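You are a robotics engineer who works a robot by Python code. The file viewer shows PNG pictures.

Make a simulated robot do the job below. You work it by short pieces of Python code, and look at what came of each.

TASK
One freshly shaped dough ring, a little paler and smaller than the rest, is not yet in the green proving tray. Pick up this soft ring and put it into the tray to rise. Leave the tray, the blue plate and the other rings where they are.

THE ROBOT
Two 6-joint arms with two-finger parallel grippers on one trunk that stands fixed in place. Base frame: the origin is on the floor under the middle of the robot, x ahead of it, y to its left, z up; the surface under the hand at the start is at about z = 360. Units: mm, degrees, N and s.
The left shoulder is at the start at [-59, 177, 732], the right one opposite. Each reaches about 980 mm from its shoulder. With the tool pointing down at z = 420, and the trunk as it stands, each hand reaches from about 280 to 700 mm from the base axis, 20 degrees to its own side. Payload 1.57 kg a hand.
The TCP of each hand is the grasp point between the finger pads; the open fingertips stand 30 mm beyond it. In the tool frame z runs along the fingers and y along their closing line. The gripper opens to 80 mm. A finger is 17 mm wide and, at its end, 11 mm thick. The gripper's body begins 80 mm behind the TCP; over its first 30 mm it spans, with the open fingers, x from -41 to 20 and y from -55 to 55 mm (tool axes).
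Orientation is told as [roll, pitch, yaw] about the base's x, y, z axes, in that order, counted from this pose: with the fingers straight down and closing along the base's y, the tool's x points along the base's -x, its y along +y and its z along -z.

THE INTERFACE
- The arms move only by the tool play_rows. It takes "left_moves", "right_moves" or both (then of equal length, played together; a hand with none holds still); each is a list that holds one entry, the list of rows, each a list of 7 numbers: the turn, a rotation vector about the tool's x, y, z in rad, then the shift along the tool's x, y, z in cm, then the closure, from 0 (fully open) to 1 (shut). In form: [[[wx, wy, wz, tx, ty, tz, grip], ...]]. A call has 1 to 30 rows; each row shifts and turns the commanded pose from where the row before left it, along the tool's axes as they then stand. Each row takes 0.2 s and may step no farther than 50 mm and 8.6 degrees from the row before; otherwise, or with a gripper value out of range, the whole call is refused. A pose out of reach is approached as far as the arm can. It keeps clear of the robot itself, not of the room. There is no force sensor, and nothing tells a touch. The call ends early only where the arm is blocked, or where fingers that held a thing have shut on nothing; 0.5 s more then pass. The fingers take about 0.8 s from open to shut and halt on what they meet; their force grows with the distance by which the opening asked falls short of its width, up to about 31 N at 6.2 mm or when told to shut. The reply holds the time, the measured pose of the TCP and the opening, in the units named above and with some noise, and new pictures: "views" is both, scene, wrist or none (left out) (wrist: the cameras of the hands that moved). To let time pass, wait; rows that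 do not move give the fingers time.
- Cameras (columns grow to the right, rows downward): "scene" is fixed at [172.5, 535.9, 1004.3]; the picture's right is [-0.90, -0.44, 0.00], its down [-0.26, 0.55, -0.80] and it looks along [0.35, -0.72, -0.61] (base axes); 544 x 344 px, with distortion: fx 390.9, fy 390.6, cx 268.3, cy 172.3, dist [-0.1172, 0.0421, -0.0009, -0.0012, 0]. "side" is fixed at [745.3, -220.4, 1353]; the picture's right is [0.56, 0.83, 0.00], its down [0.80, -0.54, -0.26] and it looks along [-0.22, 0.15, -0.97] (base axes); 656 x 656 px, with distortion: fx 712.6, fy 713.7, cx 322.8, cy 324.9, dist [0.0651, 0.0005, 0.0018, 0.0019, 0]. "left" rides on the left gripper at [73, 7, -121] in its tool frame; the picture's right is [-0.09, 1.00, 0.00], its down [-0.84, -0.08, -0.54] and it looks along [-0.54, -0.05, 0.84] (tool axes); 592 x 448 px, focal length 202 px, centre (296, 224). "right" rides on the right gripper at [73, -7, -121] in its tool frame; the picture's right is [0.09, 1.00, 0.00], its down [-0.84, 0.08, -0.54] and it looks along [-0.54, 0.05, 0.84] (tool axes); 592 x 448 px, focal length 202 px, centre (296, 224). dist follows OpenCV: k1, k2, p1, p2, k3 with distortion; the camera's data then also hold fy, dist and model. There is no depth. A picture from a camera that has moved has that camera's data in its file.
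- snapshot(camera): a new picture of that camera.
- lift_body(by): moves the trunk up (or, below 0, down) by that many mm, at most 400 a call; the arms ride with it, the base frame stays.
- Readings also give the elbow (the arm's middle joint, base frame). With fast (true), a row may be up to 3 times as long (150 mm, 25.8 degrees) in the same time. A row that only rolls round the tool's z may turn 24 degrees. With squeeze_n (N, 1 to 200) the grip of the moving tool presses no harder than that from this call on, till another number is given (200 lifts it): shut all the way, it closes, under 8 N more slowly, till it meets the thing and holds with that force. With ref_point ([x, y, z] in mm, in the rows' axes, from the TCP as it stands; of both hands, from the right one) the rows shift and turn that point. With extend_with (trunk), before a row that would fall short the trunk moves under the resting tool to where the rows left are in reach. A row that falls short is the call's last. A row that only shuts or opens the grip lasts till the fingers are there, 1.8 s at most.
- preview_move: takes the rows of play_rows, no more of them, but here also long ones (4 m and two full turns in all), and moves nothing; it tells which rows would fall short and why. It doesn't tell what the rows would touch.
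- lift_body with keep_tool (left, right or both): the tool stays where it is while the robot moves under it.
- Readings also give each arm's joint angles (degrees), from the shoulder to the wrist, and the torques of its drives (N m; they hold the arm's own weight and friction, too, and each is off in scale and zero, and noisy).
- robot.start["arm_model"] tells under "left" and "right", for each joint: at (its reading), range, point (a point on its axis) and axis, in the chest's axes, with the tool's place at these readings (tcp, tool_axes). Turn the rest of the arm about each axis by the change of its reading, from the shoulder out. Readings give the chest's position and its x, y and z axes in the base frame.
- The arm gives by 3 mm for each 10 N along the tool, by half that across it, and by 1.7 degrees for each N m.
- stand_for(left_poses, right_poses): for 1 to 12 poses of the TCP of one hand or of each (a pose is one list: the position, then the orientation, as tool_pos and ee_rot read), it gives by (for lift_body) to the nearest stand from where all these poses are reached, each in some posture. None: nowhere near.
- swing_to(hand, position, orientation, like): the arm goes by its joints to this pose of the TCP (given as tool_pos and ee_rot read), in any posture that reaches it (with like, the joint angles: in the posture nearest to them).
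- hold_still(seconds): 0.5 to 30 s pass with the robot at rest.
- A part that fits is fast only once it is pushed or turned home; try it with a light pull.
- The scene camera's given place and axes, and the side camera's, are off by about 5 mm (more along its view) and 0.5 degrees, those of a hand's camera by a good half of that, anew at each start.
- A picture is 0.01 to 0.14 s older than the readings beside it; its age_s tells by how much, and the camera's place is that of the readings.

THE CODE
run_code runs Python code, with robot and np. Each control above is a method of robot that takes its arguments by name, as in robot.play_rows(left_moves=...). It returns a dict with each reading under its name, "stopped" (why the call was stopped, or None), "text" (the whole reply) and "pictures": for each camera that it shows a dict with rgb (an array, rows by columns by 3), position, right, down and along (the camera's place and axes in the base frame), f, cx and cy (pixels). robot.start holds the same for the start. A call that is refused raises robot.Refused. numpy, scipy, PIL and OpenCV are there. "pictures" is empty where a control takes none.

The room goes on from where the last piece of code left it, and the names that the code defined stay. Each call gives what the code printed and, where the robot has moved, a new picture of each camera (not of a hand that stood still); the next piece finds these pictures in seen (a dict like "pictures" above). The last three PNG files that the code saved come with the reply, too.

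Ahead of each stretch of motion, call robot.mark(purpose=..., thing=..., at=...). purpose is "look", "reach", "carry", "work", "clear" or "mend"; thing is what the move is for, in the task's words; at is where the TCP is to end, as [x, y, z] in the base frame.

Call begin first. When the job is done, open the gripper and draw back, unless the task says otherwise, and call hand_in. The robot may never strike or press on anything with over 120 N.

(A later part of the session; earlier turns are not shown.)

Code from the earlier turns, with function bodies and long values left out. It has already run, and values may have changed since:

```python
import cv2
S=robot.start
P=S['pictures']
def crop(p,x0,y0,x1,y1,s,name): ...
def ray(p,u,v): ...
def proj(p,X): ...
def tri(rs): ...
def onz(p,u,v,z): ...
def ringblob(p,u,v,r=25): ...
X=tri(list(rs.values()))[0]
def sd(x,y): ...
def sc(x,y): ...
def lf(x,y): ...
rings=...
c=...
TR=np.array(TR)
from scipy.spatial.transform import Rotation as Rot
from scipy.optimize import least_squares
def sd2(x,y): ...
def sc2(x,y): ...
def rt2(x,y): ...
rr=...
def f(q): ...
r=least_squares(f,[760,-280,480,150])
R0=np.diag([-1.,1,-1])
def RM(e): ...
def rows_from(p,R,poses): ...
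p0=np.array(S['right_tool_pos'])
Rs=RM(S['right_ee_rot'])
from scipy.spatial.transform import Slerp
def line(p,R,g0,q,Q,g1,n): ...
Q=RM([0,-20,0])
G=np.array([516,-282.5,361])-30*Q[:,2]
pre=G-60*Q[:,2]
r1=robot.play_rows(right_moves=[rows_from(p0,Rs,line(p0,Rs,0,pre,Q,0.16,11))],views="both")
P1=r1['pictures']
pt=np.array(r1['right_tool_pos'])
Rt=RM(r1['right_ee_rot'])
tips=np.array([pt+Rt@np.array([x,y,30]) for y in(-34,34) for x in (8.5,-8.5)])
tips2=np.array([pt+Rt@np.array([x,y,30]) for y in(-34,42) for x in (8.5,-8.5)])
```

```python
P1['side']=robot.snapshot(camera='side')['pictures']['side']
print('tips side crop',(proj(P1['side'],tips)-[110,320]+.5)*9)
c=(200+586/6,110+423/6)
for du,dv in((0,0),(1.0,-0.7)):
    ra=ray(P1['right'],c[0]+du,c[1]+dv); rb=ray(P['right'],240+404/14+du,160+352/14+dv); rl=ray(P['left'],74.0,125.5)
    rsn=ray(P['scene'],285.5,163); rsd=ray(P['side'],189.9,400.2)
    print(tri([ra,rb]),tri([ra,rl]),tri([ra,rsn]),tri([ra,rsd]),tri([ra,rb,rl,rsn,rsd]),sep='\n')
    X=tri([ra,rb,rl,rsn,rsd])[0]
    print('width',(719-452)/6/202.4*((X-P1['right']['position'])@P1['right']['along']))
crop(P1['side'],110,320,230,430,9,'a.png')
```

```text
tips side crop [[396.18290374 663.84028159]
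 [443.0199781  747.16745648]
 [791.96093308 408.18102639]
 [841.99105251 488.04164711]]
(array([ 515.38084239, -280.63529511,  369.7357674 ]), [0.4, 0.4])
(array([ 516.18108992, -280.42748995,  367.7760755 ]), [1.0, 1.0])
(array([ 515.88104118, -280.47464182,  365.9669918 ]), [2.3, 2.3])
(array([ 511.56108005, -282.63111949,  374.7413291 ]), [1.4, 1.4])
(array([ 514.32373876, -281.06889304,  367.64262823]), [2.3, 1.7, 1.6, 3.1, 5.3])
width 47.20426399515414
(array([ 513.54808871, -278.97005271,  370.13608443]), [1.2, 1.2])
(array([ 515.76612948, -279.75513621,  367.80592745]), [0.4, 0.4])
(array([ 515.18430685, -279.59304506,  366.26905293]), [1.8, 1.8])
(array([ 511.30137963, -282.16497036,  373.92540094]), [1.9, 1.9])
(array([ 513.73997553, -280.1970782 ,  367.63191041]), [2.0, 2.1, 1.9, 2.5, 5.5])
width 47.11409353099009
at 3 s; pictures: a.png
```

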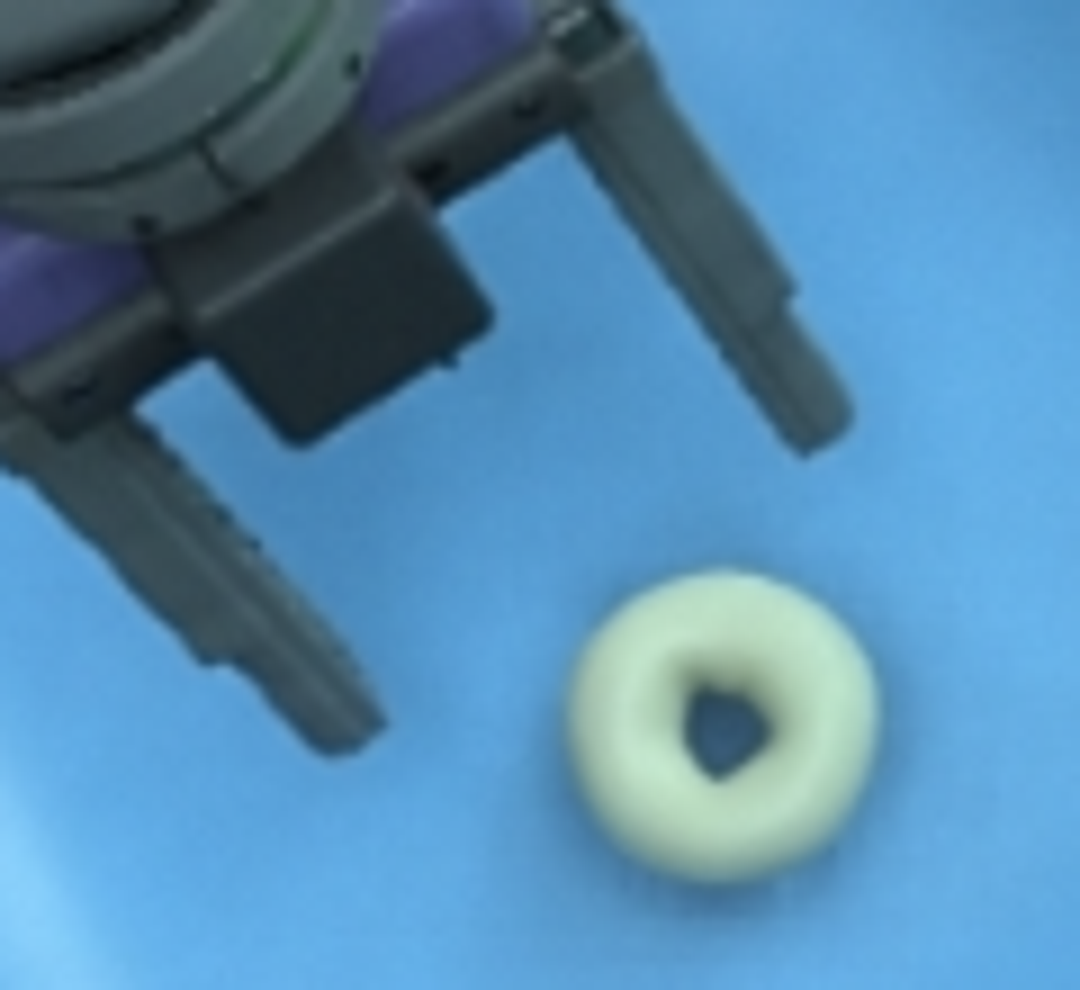

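```python
ra=ray(P1['right'],c[0]+1.1,c[1]-0.8); rsn=ray(P['scene'],285.5-1.1,163-1.5); rsd=ray(P['side'],189.9+5.1,400.2+2.9)
print(tri([ra,rsn,rsd]))
# small bundle adjustment with mount priors
def adj(p,e):
    q=dict(p);M=np.stack([p['right'],p['down'],p['along']],1)
    q['position']=p['position']+M@e[:3]
    M=M@Rot.from_rotvec(np.radians(e[3:])).as_matrix()
    q['right'],q['down'],q['along']=M.T;return q
views={'side':(P['side'],0),'scene':(P['scene'],1),'left':(P['left'],2),'r0':(P['right'],3),'r1':(P1['right'],3)}
def px(x,y,x0,y0,s,h=.5): return np.array([x0+x/s-h,y0+y/s-h])
pts=[];obs=[]
def add(X,**o):
    pts.append(X)
    for k,v in o.items(): obs.append((len(pts)-1,k,np.array(v)))
add(X,side=(189.9,400.2),scene=(285.5,163),left=(74,125.5),r0=(240+404/14,160+352/14),r1=c)
for (a,b,cc),T in zip(rings,TR): add(T,side=px(*a,270,170,3),scene=px(*b,40,130,4),left=px(*cc,120,50,5,0))
obs+= [(2,'r0',px(948,493,190,100,5,0))]
add([740,22,361],side=px(583,735,270,170,3),scene=px(447,303,40,130,4),left=px(675,820,120,50,5,0))
add([752,136,361],side=px(795,622,270,170,3),left=px(908,823,120,50,5,0))
known=[(tips[1],'side',px(388,725,110,320,9)),(tips[3],'side',px(805,458,110,320,9)),(tips2[2],'scene',px(460,633,240,90,9)),(tips2[3],'scene',px(413,603,240,90,9)),(tips2[0],'scene',px(560,503,240,90,9))]
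known+=[(tips[i],'r1',px(*q,200,110,6,0)) for i,q in enumerate([(321,458),(325,570),(836,503),(814,608)])]
sig=np.array([[4,4,7,.4,.4,.4]]*2+[[2,2,3,.25,.25,.25]]*2)
def F(x):
    e=x[:24].reshape(4,6);Y=x[24:].reshape(-1,3)
    V={k:adj(p,e[i]) for k,(p,i) in views.items()}
    r=[(e/sig).ravel()]
    r+=[(proj(V[k],Y[i])[0]-u)/0.5 for i,k,u in obs]
    r+=[(proj(V[k],Z)[0]-u)/0.7 for Z,k,u in known]
    return np.concatenate(r)
sol=least_squares(F,np.r_[np.zeros(24),np.array(pts,float).ravel()])
print(np.round(sol.x[:24].reshape(4,6),2));Y=sol.x[24:].reshape(-1,3)
np.set_printoptions(suppress=True);print(np.round(Y,1),np.sqrt(np.mean(sol.fun**2)))
CE=sol.x[:24].reshape(4,6)
```

```text
(array([ 517.29152448, -280.34361075,  367.6746954 ]), [1.0, 0.8, 0.4])
[[ 0.98  1.61  2.23 -0.09  0.3  -0.23]
 [-0.95 -0.35 -5.01  0.15 -0.08 -0.21]
 [-1.11  0.41  1.53 -0.1  -0.02 -0.07]
 [ 1.21 -1.52  3.25 -0.15 -0.12 -0.03]]
[[ 517.1 -280.3  367.6]
 [ 526.6  -60.9  371.6]
 [ 525.4   -3.3  371.9]
 [ 539.7   51.6  372.2]
 [ 538.7  106.4  372.5]
 [ 542.3  159.   373.8]
 [ 585.1  -58.7  370.7]
 [ 582.6    0.9  371.7]
 [ 597.4   55.5  371.7]
 [ 594.9  108.8  371.9]
 [ 600.9  159.9  373.1]
 [ 645.   -56.5  371.1]
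 [ 638.7    0.6  371.2]
 [ 653.8   53.6  371. ]
 [ 648.6  107.3  372.1]
 [ 652.9  158.9  373.2]
 [ 743.8   23.9  363.5]
 [ 755.9  137.5  363.1]] 0.36470232413263964
at 3 s; pictures: none, as the robot has not moved
```

```python
G=np.array([518.8,-280.3,362.7])-30*Q[:,2]
robot.mark(purpose="reach",thing="pale dough ring",at=[float(x) for x in G])
r2=robot.play_rows(right_moves=[rows_from(pt,Rt,line(pt,Rt,0.16,G,Rt,0.16,6))],views="both")
print(G,r2['text'])
P2=r2['pictures'];P2['side']=robot.snapshot(camera='side')['pictures']['side']
crop(P2['right'],200,120,400,280,6,'a.png')
crop(P2['scene'],240,100,340,200,9,'b.png')
crop(P2['side'],130,340,250,450,9,'c.png')
```

```text
[ 508.5393957  -280.3         390.89077862] time_s: 4.1
left_tool_pos: [575.5, 141.6, 675.0]
left_ee_rot: [0.0, 0.1, 0.0]
left_finger_gap: 79.9
left_joint angles: [-3.5, 28.0, 0.0, 88.4, -0.9, 76.0, 3.6]
left_joint torques: [-2.29, -20.05, -1.62, -8.04, -0.1, -0.29, 0.07]
left_elbow: [173.1, 166.0, 989.1]
right_tool_pos: [507.7, -279.2, 394.9]
right_ee_rot: [0.0, -19.7, 0.1]
right_finger_gap: 68.1
right_joint angles: [11.4, 43.3, 0.0, 144.1, 7.6, 57.0, -13.8]
right_joint torques: [-0.41, -19.04, -0.24, -4.75, 0.29, -0.19, 0.01]
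right_elbow: [226.3, -224.0, 917.0]
right joints allow a turn about the tool's z of: [180.0, -150.0]
trunk travel left (down, up): [-19.0, 309.0]
chest position: [-88.2, -1.0, 739.5]
chest axes: [[0.9702, -0.0001, -0.2425], [0.0, 1.0, -0.0002], [0.2425, 0.0002, 0.9702]]
at 4 s; pictures: scene, right, side, a.png, b.png, c.png
```

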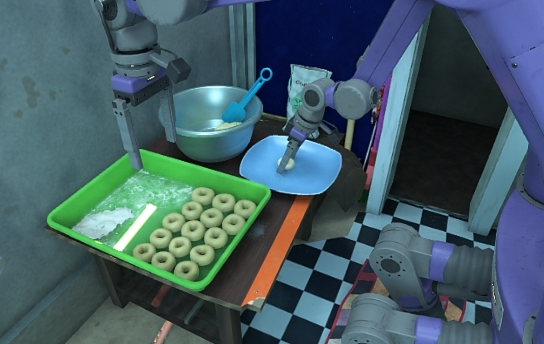

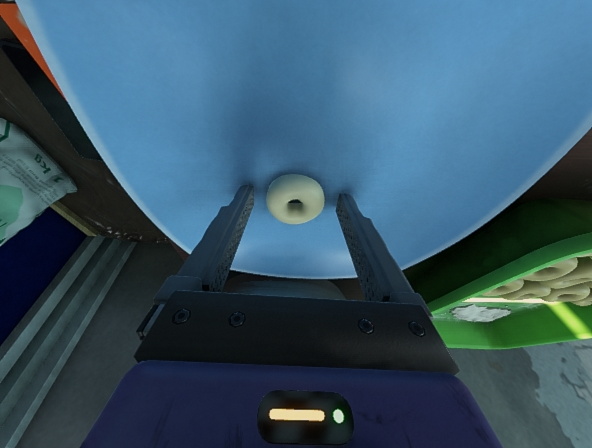

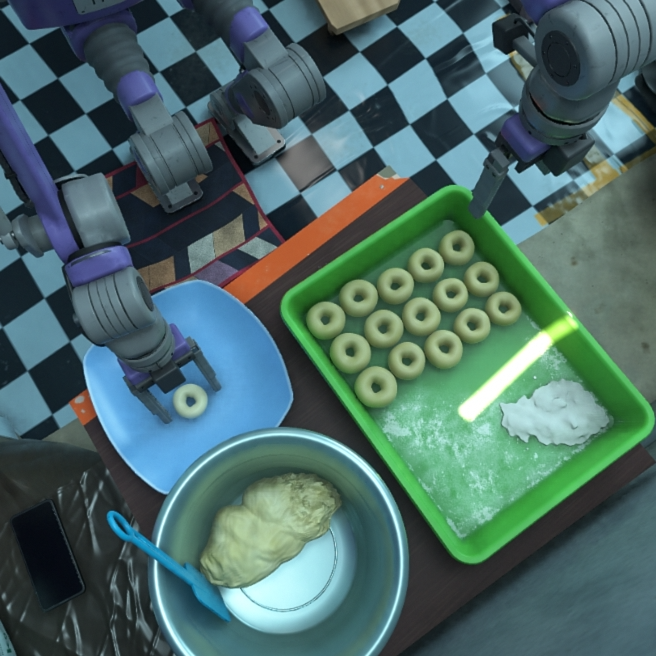

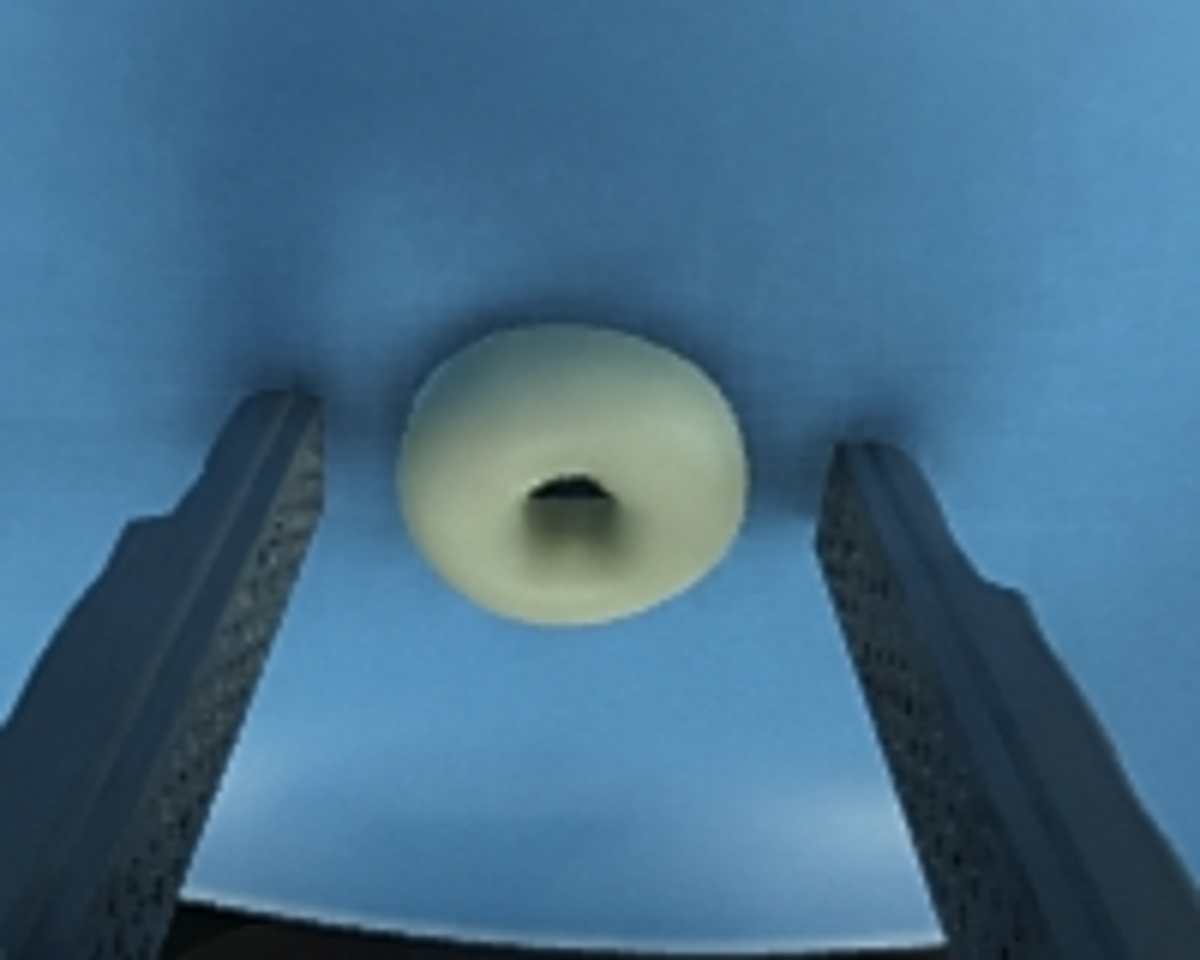

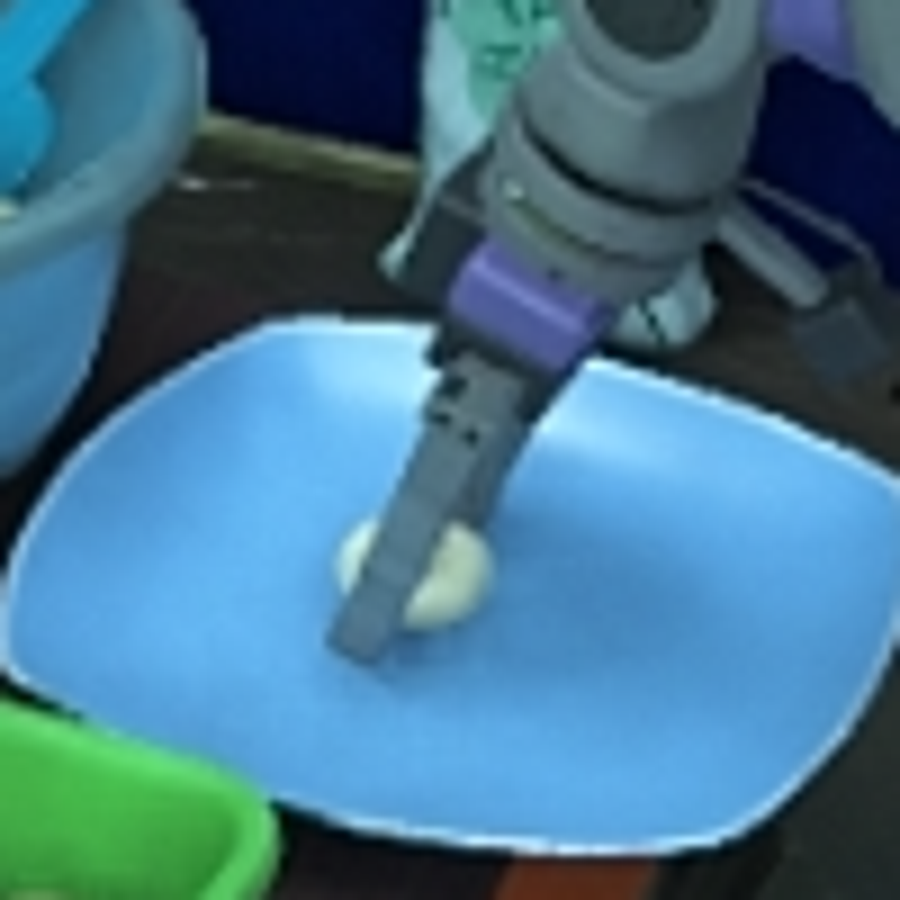

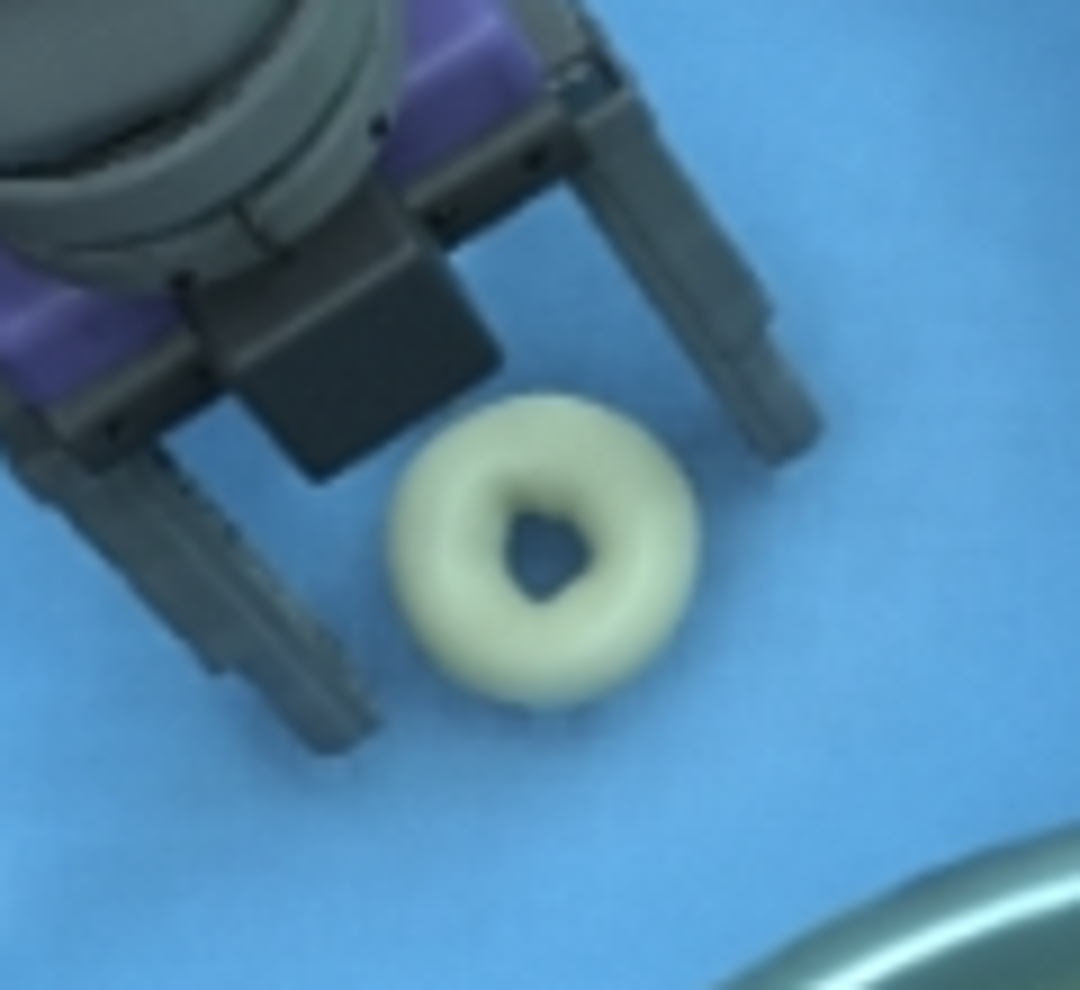

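```python
s=robot.snapshot(camera='right');print(s['text'])
print(r2['stopped'])
def platemask(p,box):
    a=np.asarray(p['rgb']).astype(float);x0,y0,x1,y1=box
    return cv2.cvtColor(a[y0:y1,x0:x1].astype(np.uint8),cv2.COLOR_RGB2GRAY).astype(np.float32)
for k,box in (('side',(250,340,305,430)),('side',(95,430,165,490)),('side',(172,385,208,420)),('scene',(300,175,345,200)),('scene',(236,135,270,180))):
    A,B=platemask(P[k],box),platemask(P2[k],box)
    w=np.eye(2,3,dtype=np.float32)
    print(k,box,cv2.findTransformECC(A,B,w,cv2.MOTION_TRANSLATION)[1][:,2])
a2=adj(P2['right'],CE[3]);a1=adj(P1['right'],CE[3])
print(tri([ray(a2,295.5,199.3),ray(adj(P['side'],CE[0]),189.9,400.2)]))
crop(s['pictures']['right'],230,160,370,240,9,'a.png')
```

```text
taken
None
side (250, 340, 305, 430) [0.21123523 0.09388278]
side (95, 430, 165, 490) [-0.02653488  0.21366881]
side (172, 385, 208, 420) [0.05874572 1.086722  ]
scene (300, 175, 345, 200) [-0.30729276  0.2189712 ]
scene (236, 135, 270, 180) [-0.12248228  0.04287316]
(array([ 517.12346555, -280.25425356,  367.94886793]), [0.1, 0.1])
at 4 s; pictures: a.png
```

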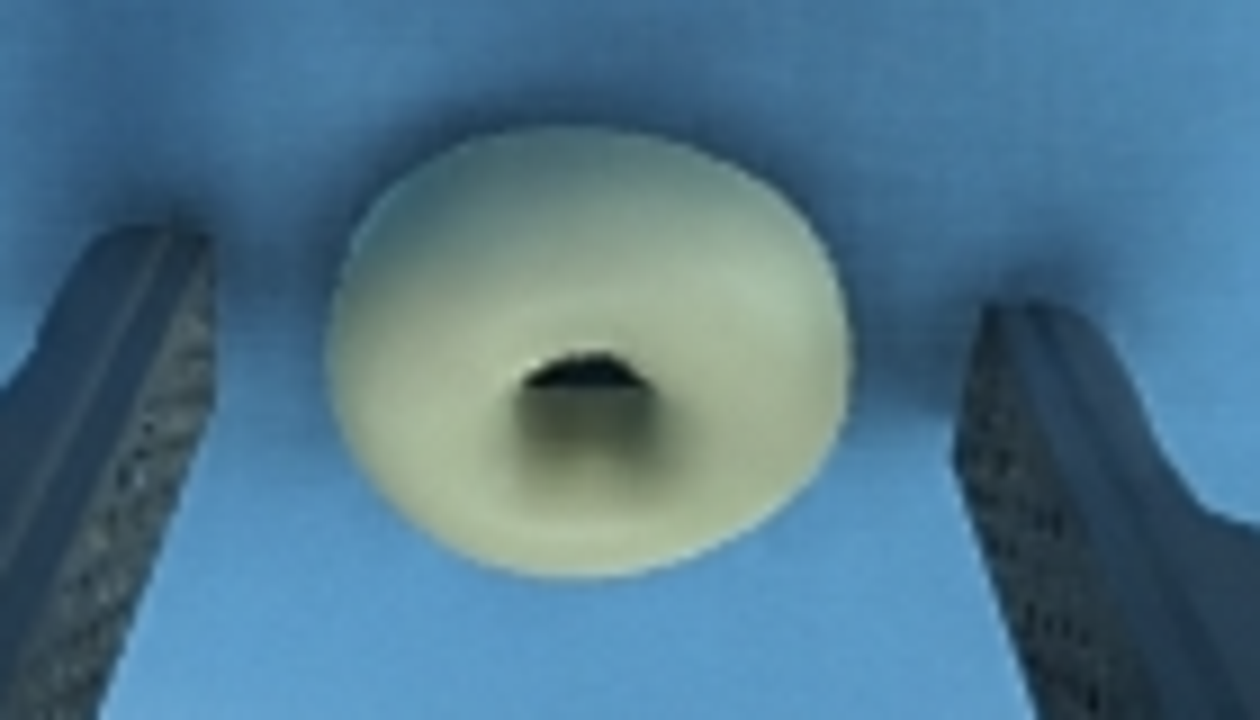

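```python
p2=np.array(r2['right_tool_pos']);R2=RM(r2['right_ee_rot'])
robot.mark(purpose="reach",thing="pale dough ring",at=[float(x) for x in G+[0,0,3]])
ps=[(p2+[0,0,3],R2,0.16),(p2+[0,0,3],R2,0.31)]
r3=robot.play_rows(right_moves=[rows_from(p2,R2,ps)],views="both",squeeze_n=3)
print(r3['text'])
crop(r3['pictures']['right'],230,160,370,240,9,'a.png')
```

```text
time_s: 5.3
left_tool_pos: [576.0, 141.4, 674.6]
left_ee_rot: [0.0, 0.1, 0.0]
left_finger_gap: 79.9
left_joint angles: [-3.5, 28.0, 0.0, 88.4, -0.9, 76.0, 3.6]
left_joint torques: [-1.32, -19.92, -2.35, -7.93, -0.2, -0.31, 0.11]
left_elbow: [173.1, 166.0, 989.1]
right_tool_pos: [510.1, -279.8, 395.2]
right_ee_rot: [0.2, -19.9, 0.0]
right_finger_gap: 56.2
right_joint angles: [11.5, 43.3, 0.0, 144.1, 7.8, 56.8, -13.9]
right_joint torques: [0.48, -21.24, -0.09, -4.42, 0.06, -0.39, 0.03]
right_elbow: [226.3, -224.0, 917.0]
right joints allow a turn about the tool's z of: [180.0, -150.0]
trunk travel left (down, up): [-19.0, 309.0]
chest position: [-87.8, -1.1, 739.5]
chest axes: [[0.97, 0.0, -0.2431], [0.0, 1.0, 0.0], [0.2431, 0.0, 0.97]]
at 5 s; pictures: scene, right, side, a.png
```

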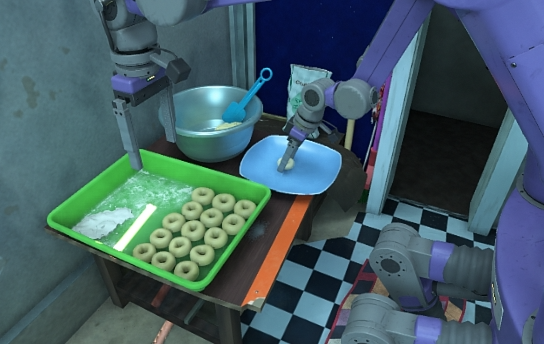

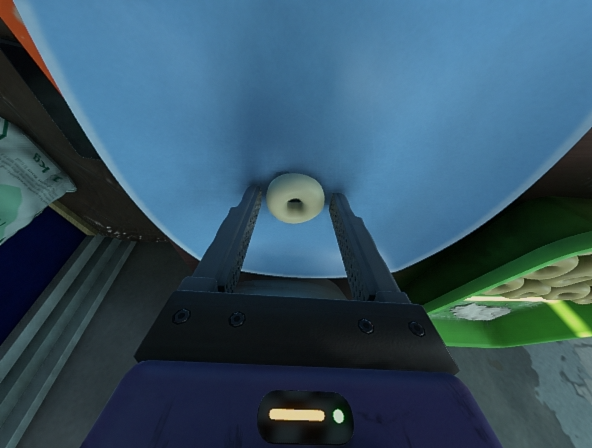

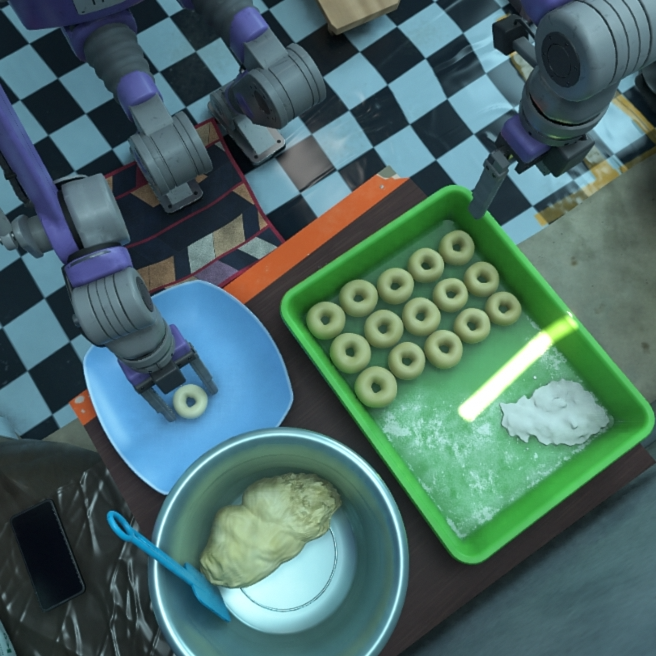

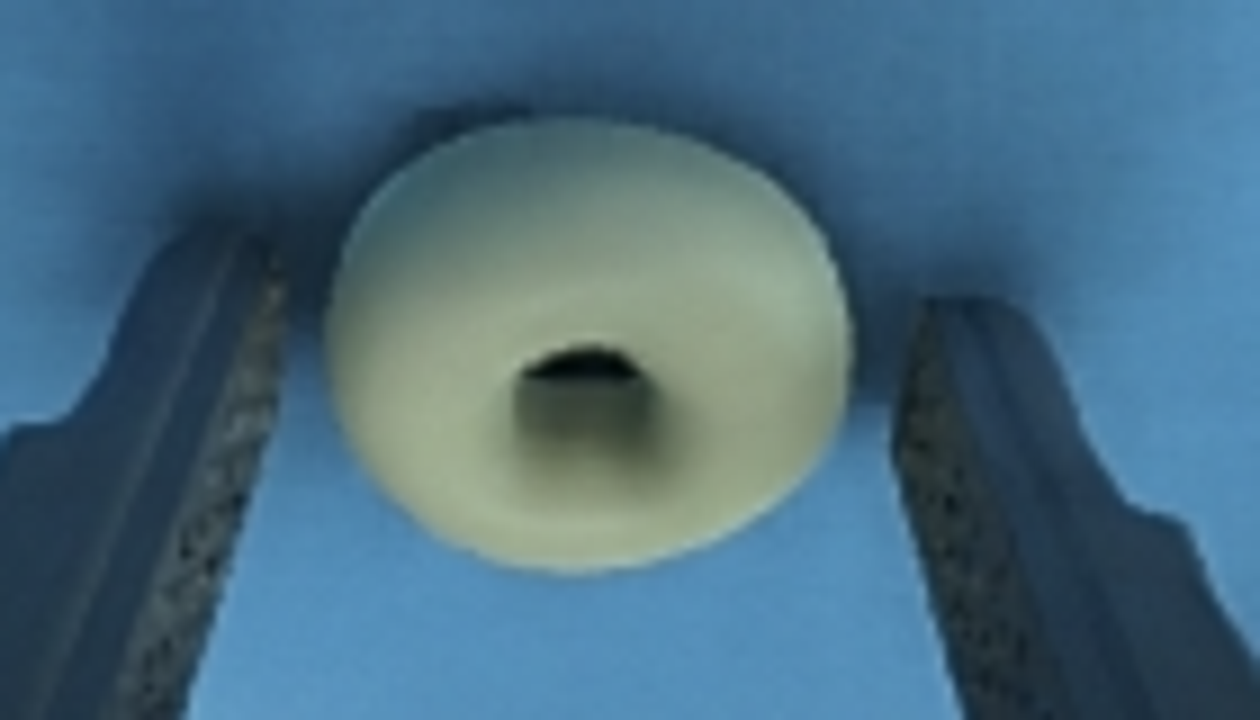

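```python
robot.mark(purpose="reach",thing="pale dough ring",at=[float(x) for x in r3['right_tool_pos']])
r4=robot.play_rows(right_moves=[[[0,0,0,0,0,0,1.0]]],views="both",squeeze_n=2.5)
print(r4['text'])
crop(r4['pictures']['right'],230,160,370,240,9,'a.png')
```

```text
time_s: 7.7
left_tool_pos: [576.0, 141.5, 674.6]
left_ee_rot: [0.0, 0.1, 0.0]
left_finger_gap: 79.9
left_joint angles: [-3.5, 28.0, 0.0, 88.4, -0.9, 76.0, 3.6]
left_joint torques: [-1.82, -20.1, -1.78, -7.63, -0.16, -0.35, 0.11]
left_elbow: [173.1, 166.0, 989.1]
right_tool_pos: [510.1, -279.7, 395.2]
right_ee_rot: [0.1, -20.0, 0.0]
right_finger_gap: 24.5
right_joint angles: [11.5, 43.3, 0.0, 144.1, 7.8, 56.8, -13.9]
right_joint torques: [0.92, -21.15, -0.16, -4.79, 0.07, -0.34, -0.02]
right_elbow: [226.3, -224.0, 917.0]
right joints allow a turn about the tool's z of: [180.0, -150.0]
trunk travel left (down, up): [-19.0, 309.0]
chest position: [-87.7, -1.1, 739.5]
chest axes: [[0.97, 0.0, -0.2431], [0.0, 1.0, 0.0], [0.2431, 0.0, 0.97]]
at 8 s; pictures: scene, right, side, a.png
```

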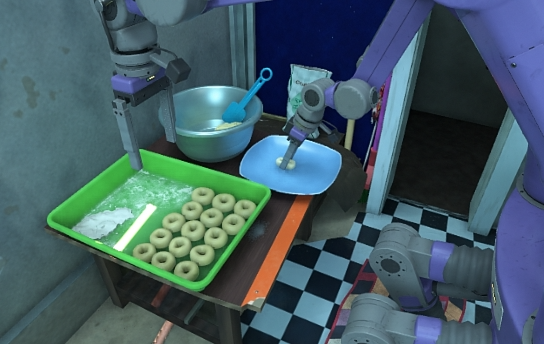

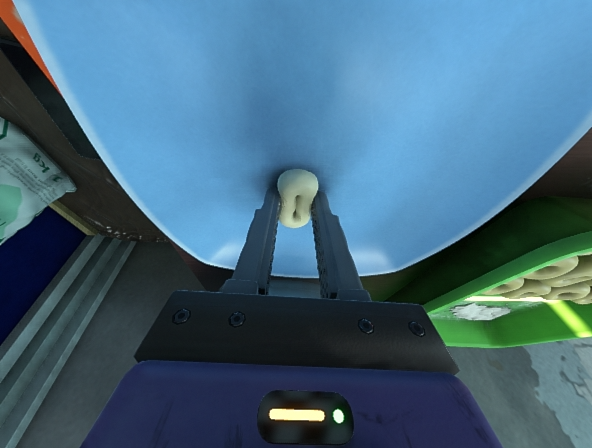

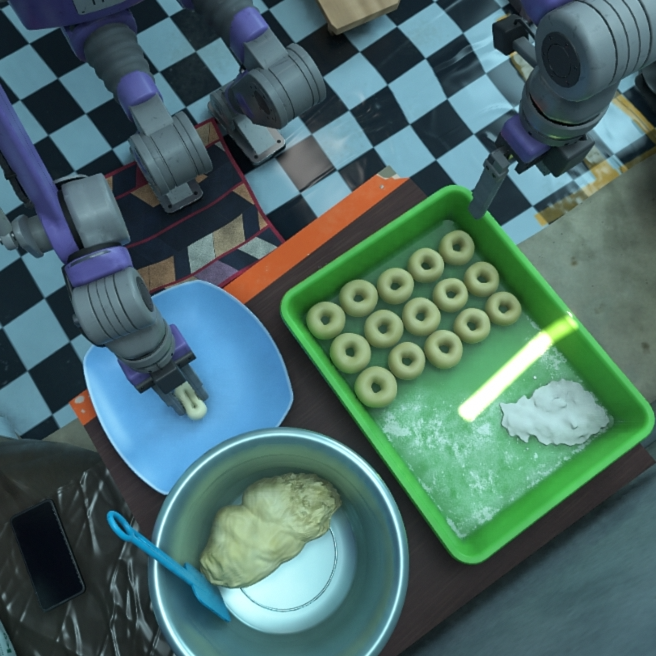

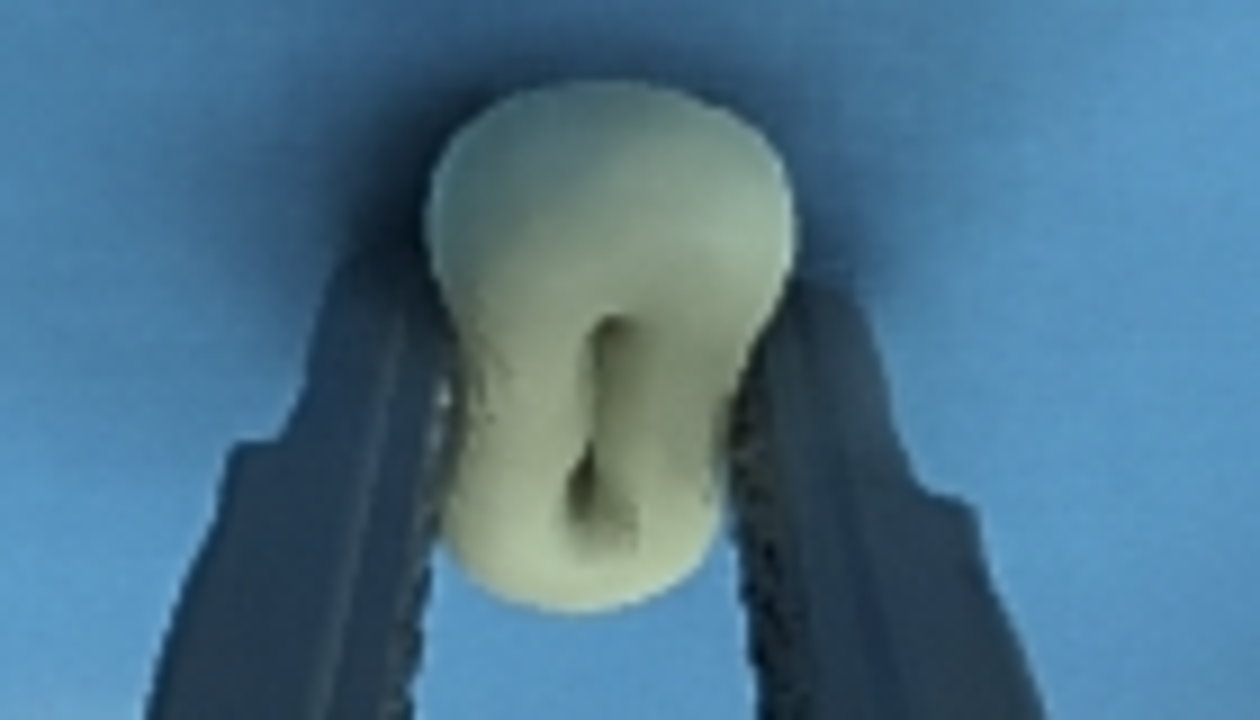

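```python
robot.mark(purpose="mend",thing="pale dough ring",at=[float(x) for x in r4['right_tool_pos']])
gh=0.56
r5=robot.play_rows(right_moves=[[[0,0,0,0,0,0,gh]]],views="both")
print(r5['text'])
crop(r5['pictures']['right'],230,160,370,240,9,'a.png')
crop(robot.snapshot(camera='side')['pictures']['side'],130,340,250,450,9,'c.png')
```

```text
time_s: 8.3
left_tool_pos: [576.0, 141.5, 674.6]
left_ee_rot: [0.0, 0.1, 0.0]
left_finger_gap: 79.9
left_joint angles: [-3.5, 28.0, 0.0, 88.4, -0.9, 76.0, 3.6]
left_joint torques: [-1.95, -20.45, -1.78, -8.26, -0.19, -0.3, 0.05]
left_elbow: [173.1, 166.0, 989.1]
right_tool_pos: [510.2, -279.7, 395.2]
right_ee_rot: [0.1, -20.0, 0.0]
right_finger_gap: 35.6
right_joint angles: [11.5, 43.3, 0.0, 144.1, 7.8, 56.8, -13.9]
right_joint torques: [0.99, -21.12, -0.17, -4.71, 0.07, -0.34, -0.01]
right_elbow: [226.3, -224.0, 917.0]
right joints allow a turn about the tool's z of: [180.0, -150.0]
trunk travel left (down, up): [-19.0, 309.0]
chest position: [-87.8, -1.1, 739.5]
chest axes: [[0.97, 0.0, -0.2431], [0.0, 1.0, 0.0], [0.2431, 0.0, 0.97]]
at 8 s; pictures: scene, right, side, a.png, c.png
```

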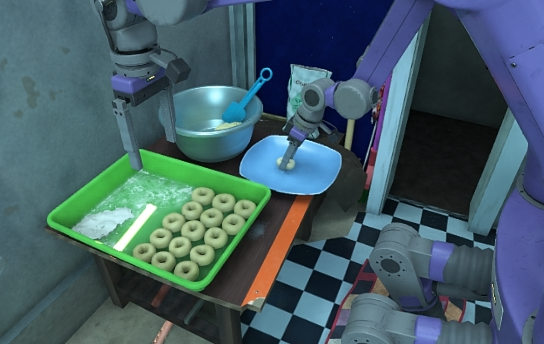

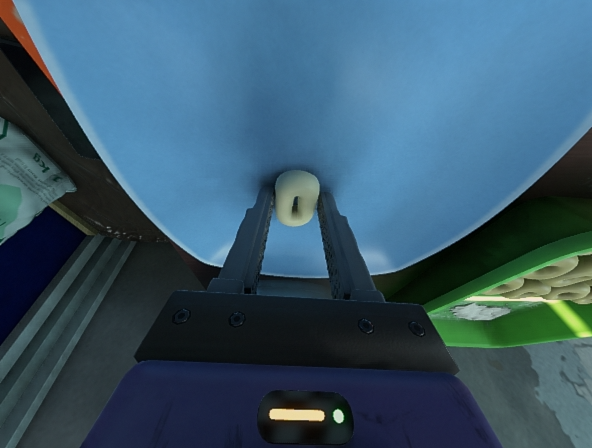

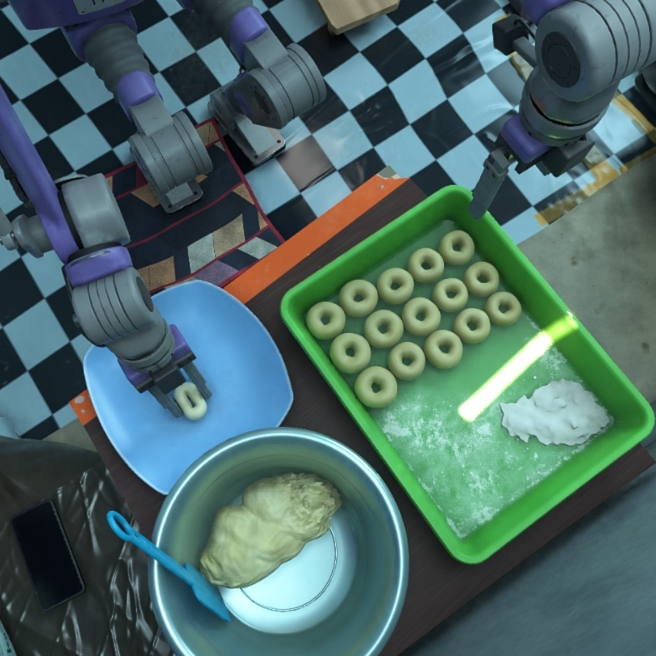

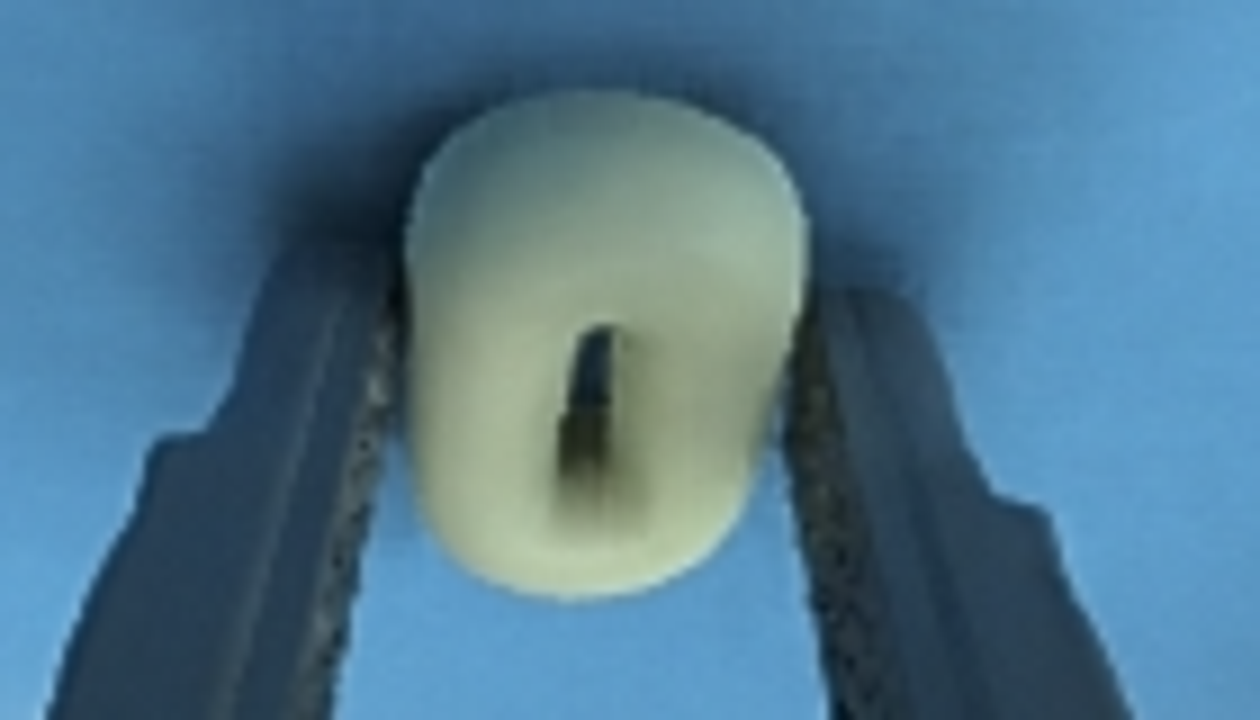

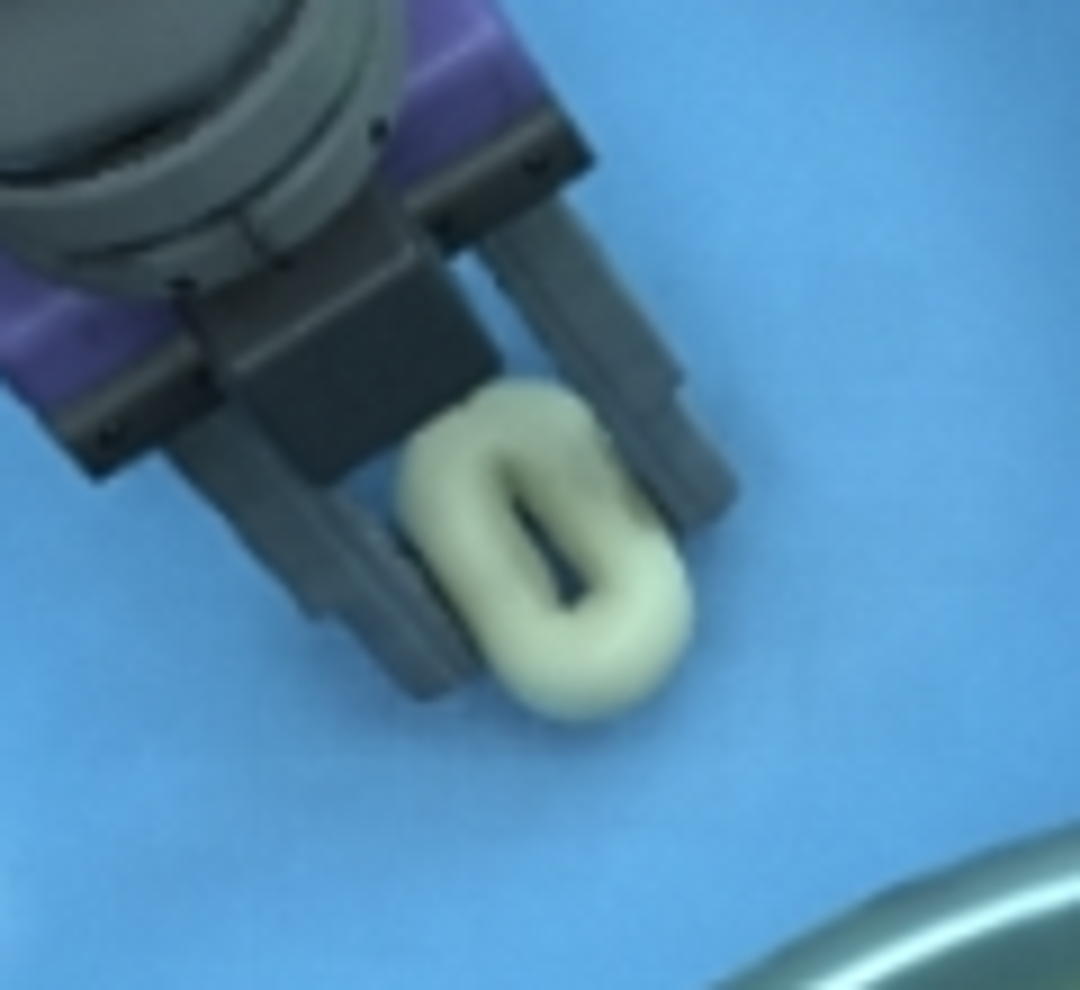

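```python
import time
time.sleep(1.0)
def avg(cam,n=4):
    L=[robot.snapshot(camera=cam)['pictures'][cam] for _ in range(n)]
    q=dict(L[-1]);q['rgb']=255*(np.mean([np.asarray(l['rgb'],float) for l in L],0)/255)**0.7
    return q
crop(avg('right'),260,160,335,240,14,'a.png')
crop(avg('side'),160,370,225,430,16,'c.png')
```

```text
at 8 s; pictures: a.png, c.png
```

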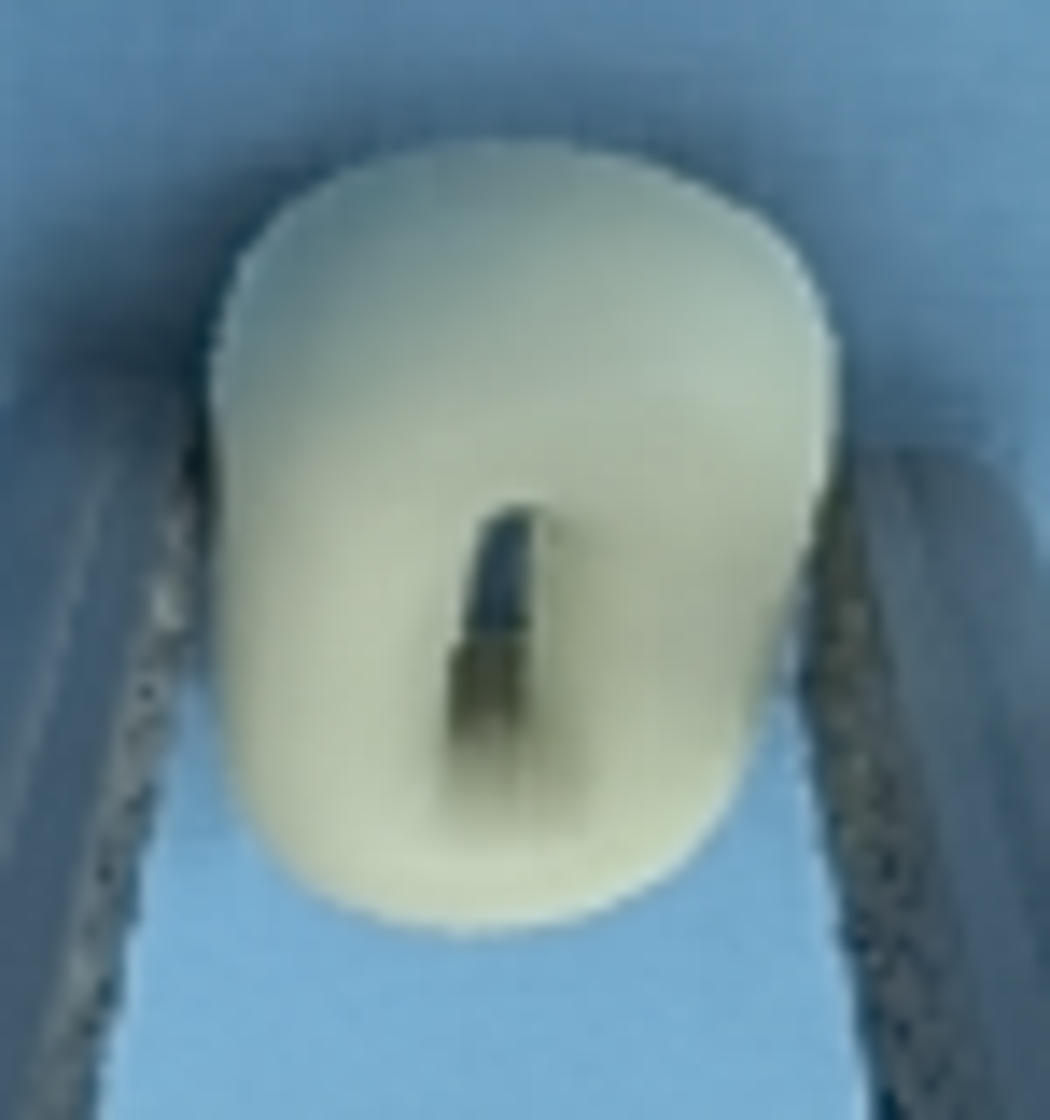

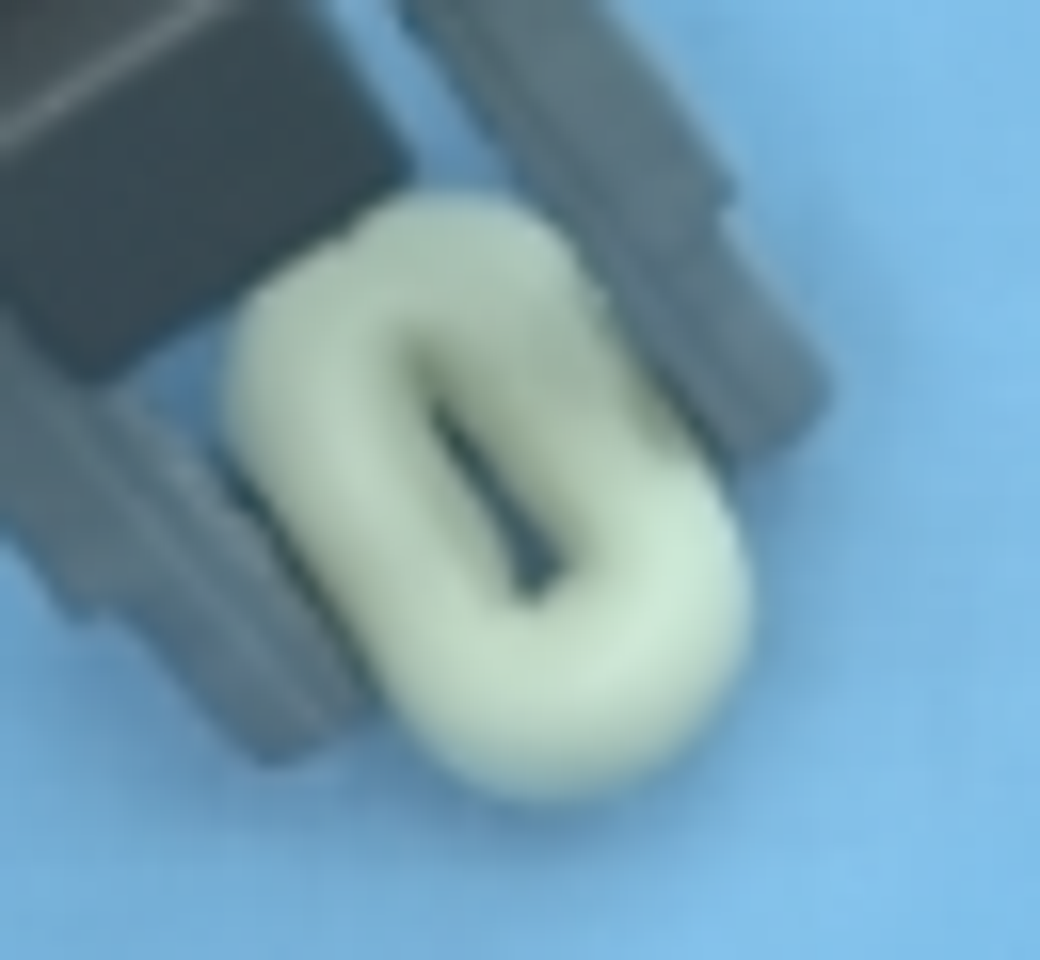

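```python
p5=np.array(r5['right_tool_pos']);R5=RM(r5['right_ee_rot'])
up=p5+[0,0,25]
robot.mark(purpose="carry",thing="pale dough ring",at=[float(x) for x in up])
r6=robot.play_rows(right_moves=[rows_from(p5,R5,line(p5,R5,gh,up,R5,gh,4))],views="both")
print(r6['text'])
crop(r6['pictures']['right'],230,150,370,240,9,'a.png')
crop(r6['pictures']['scene'],250,120,330,190,12,'b.png')
```

```text
time_s: 9.5
left_tool_pos: [576.0, 141.5, 674.6]
left_ee_rot: [0.0, 0.1, 0.0]
left_finger_gap: 79.9
left_joint angles: [-3.5, 28.0, 0.0, 88.4, -0.9, 76.0, 3.6]
left_joint torques: [-1.74, -20.24, -0.9, -7.82, -0.2, -0.38, 0.12]
left_elbow: [173.1, 166.0, 989.1]
right_tool_pos: [509.5, -279.3, 419.0]
right_ee_rot: [0.2, -19.9, 0.0]
right_finger_gap: 35.6
right_joint angles: [11.6, 39.4, 0.0, 141.6, 7.9, 56.8, -14.0]
right_joint torques: [1.0, -21.29, -0.16, -5.32, 0.11, -0.41, -0.06]
right_elbow: [215.2, -219.2, 937.1]
right joints allow a turn about the tool's z of: [180.0, -150.0]
trunk travel left (down, up): [-19.0, 309.0]
chest position: [-87.8, -1.1, 739.5]
chest axes: [[0.97, 0.0, -0.2431], [0.0, 1.0, 0.0], [0.2431, 0.0, 0.97]]
at 10 s; pictures: scene, right, side, a.png, b.png
```

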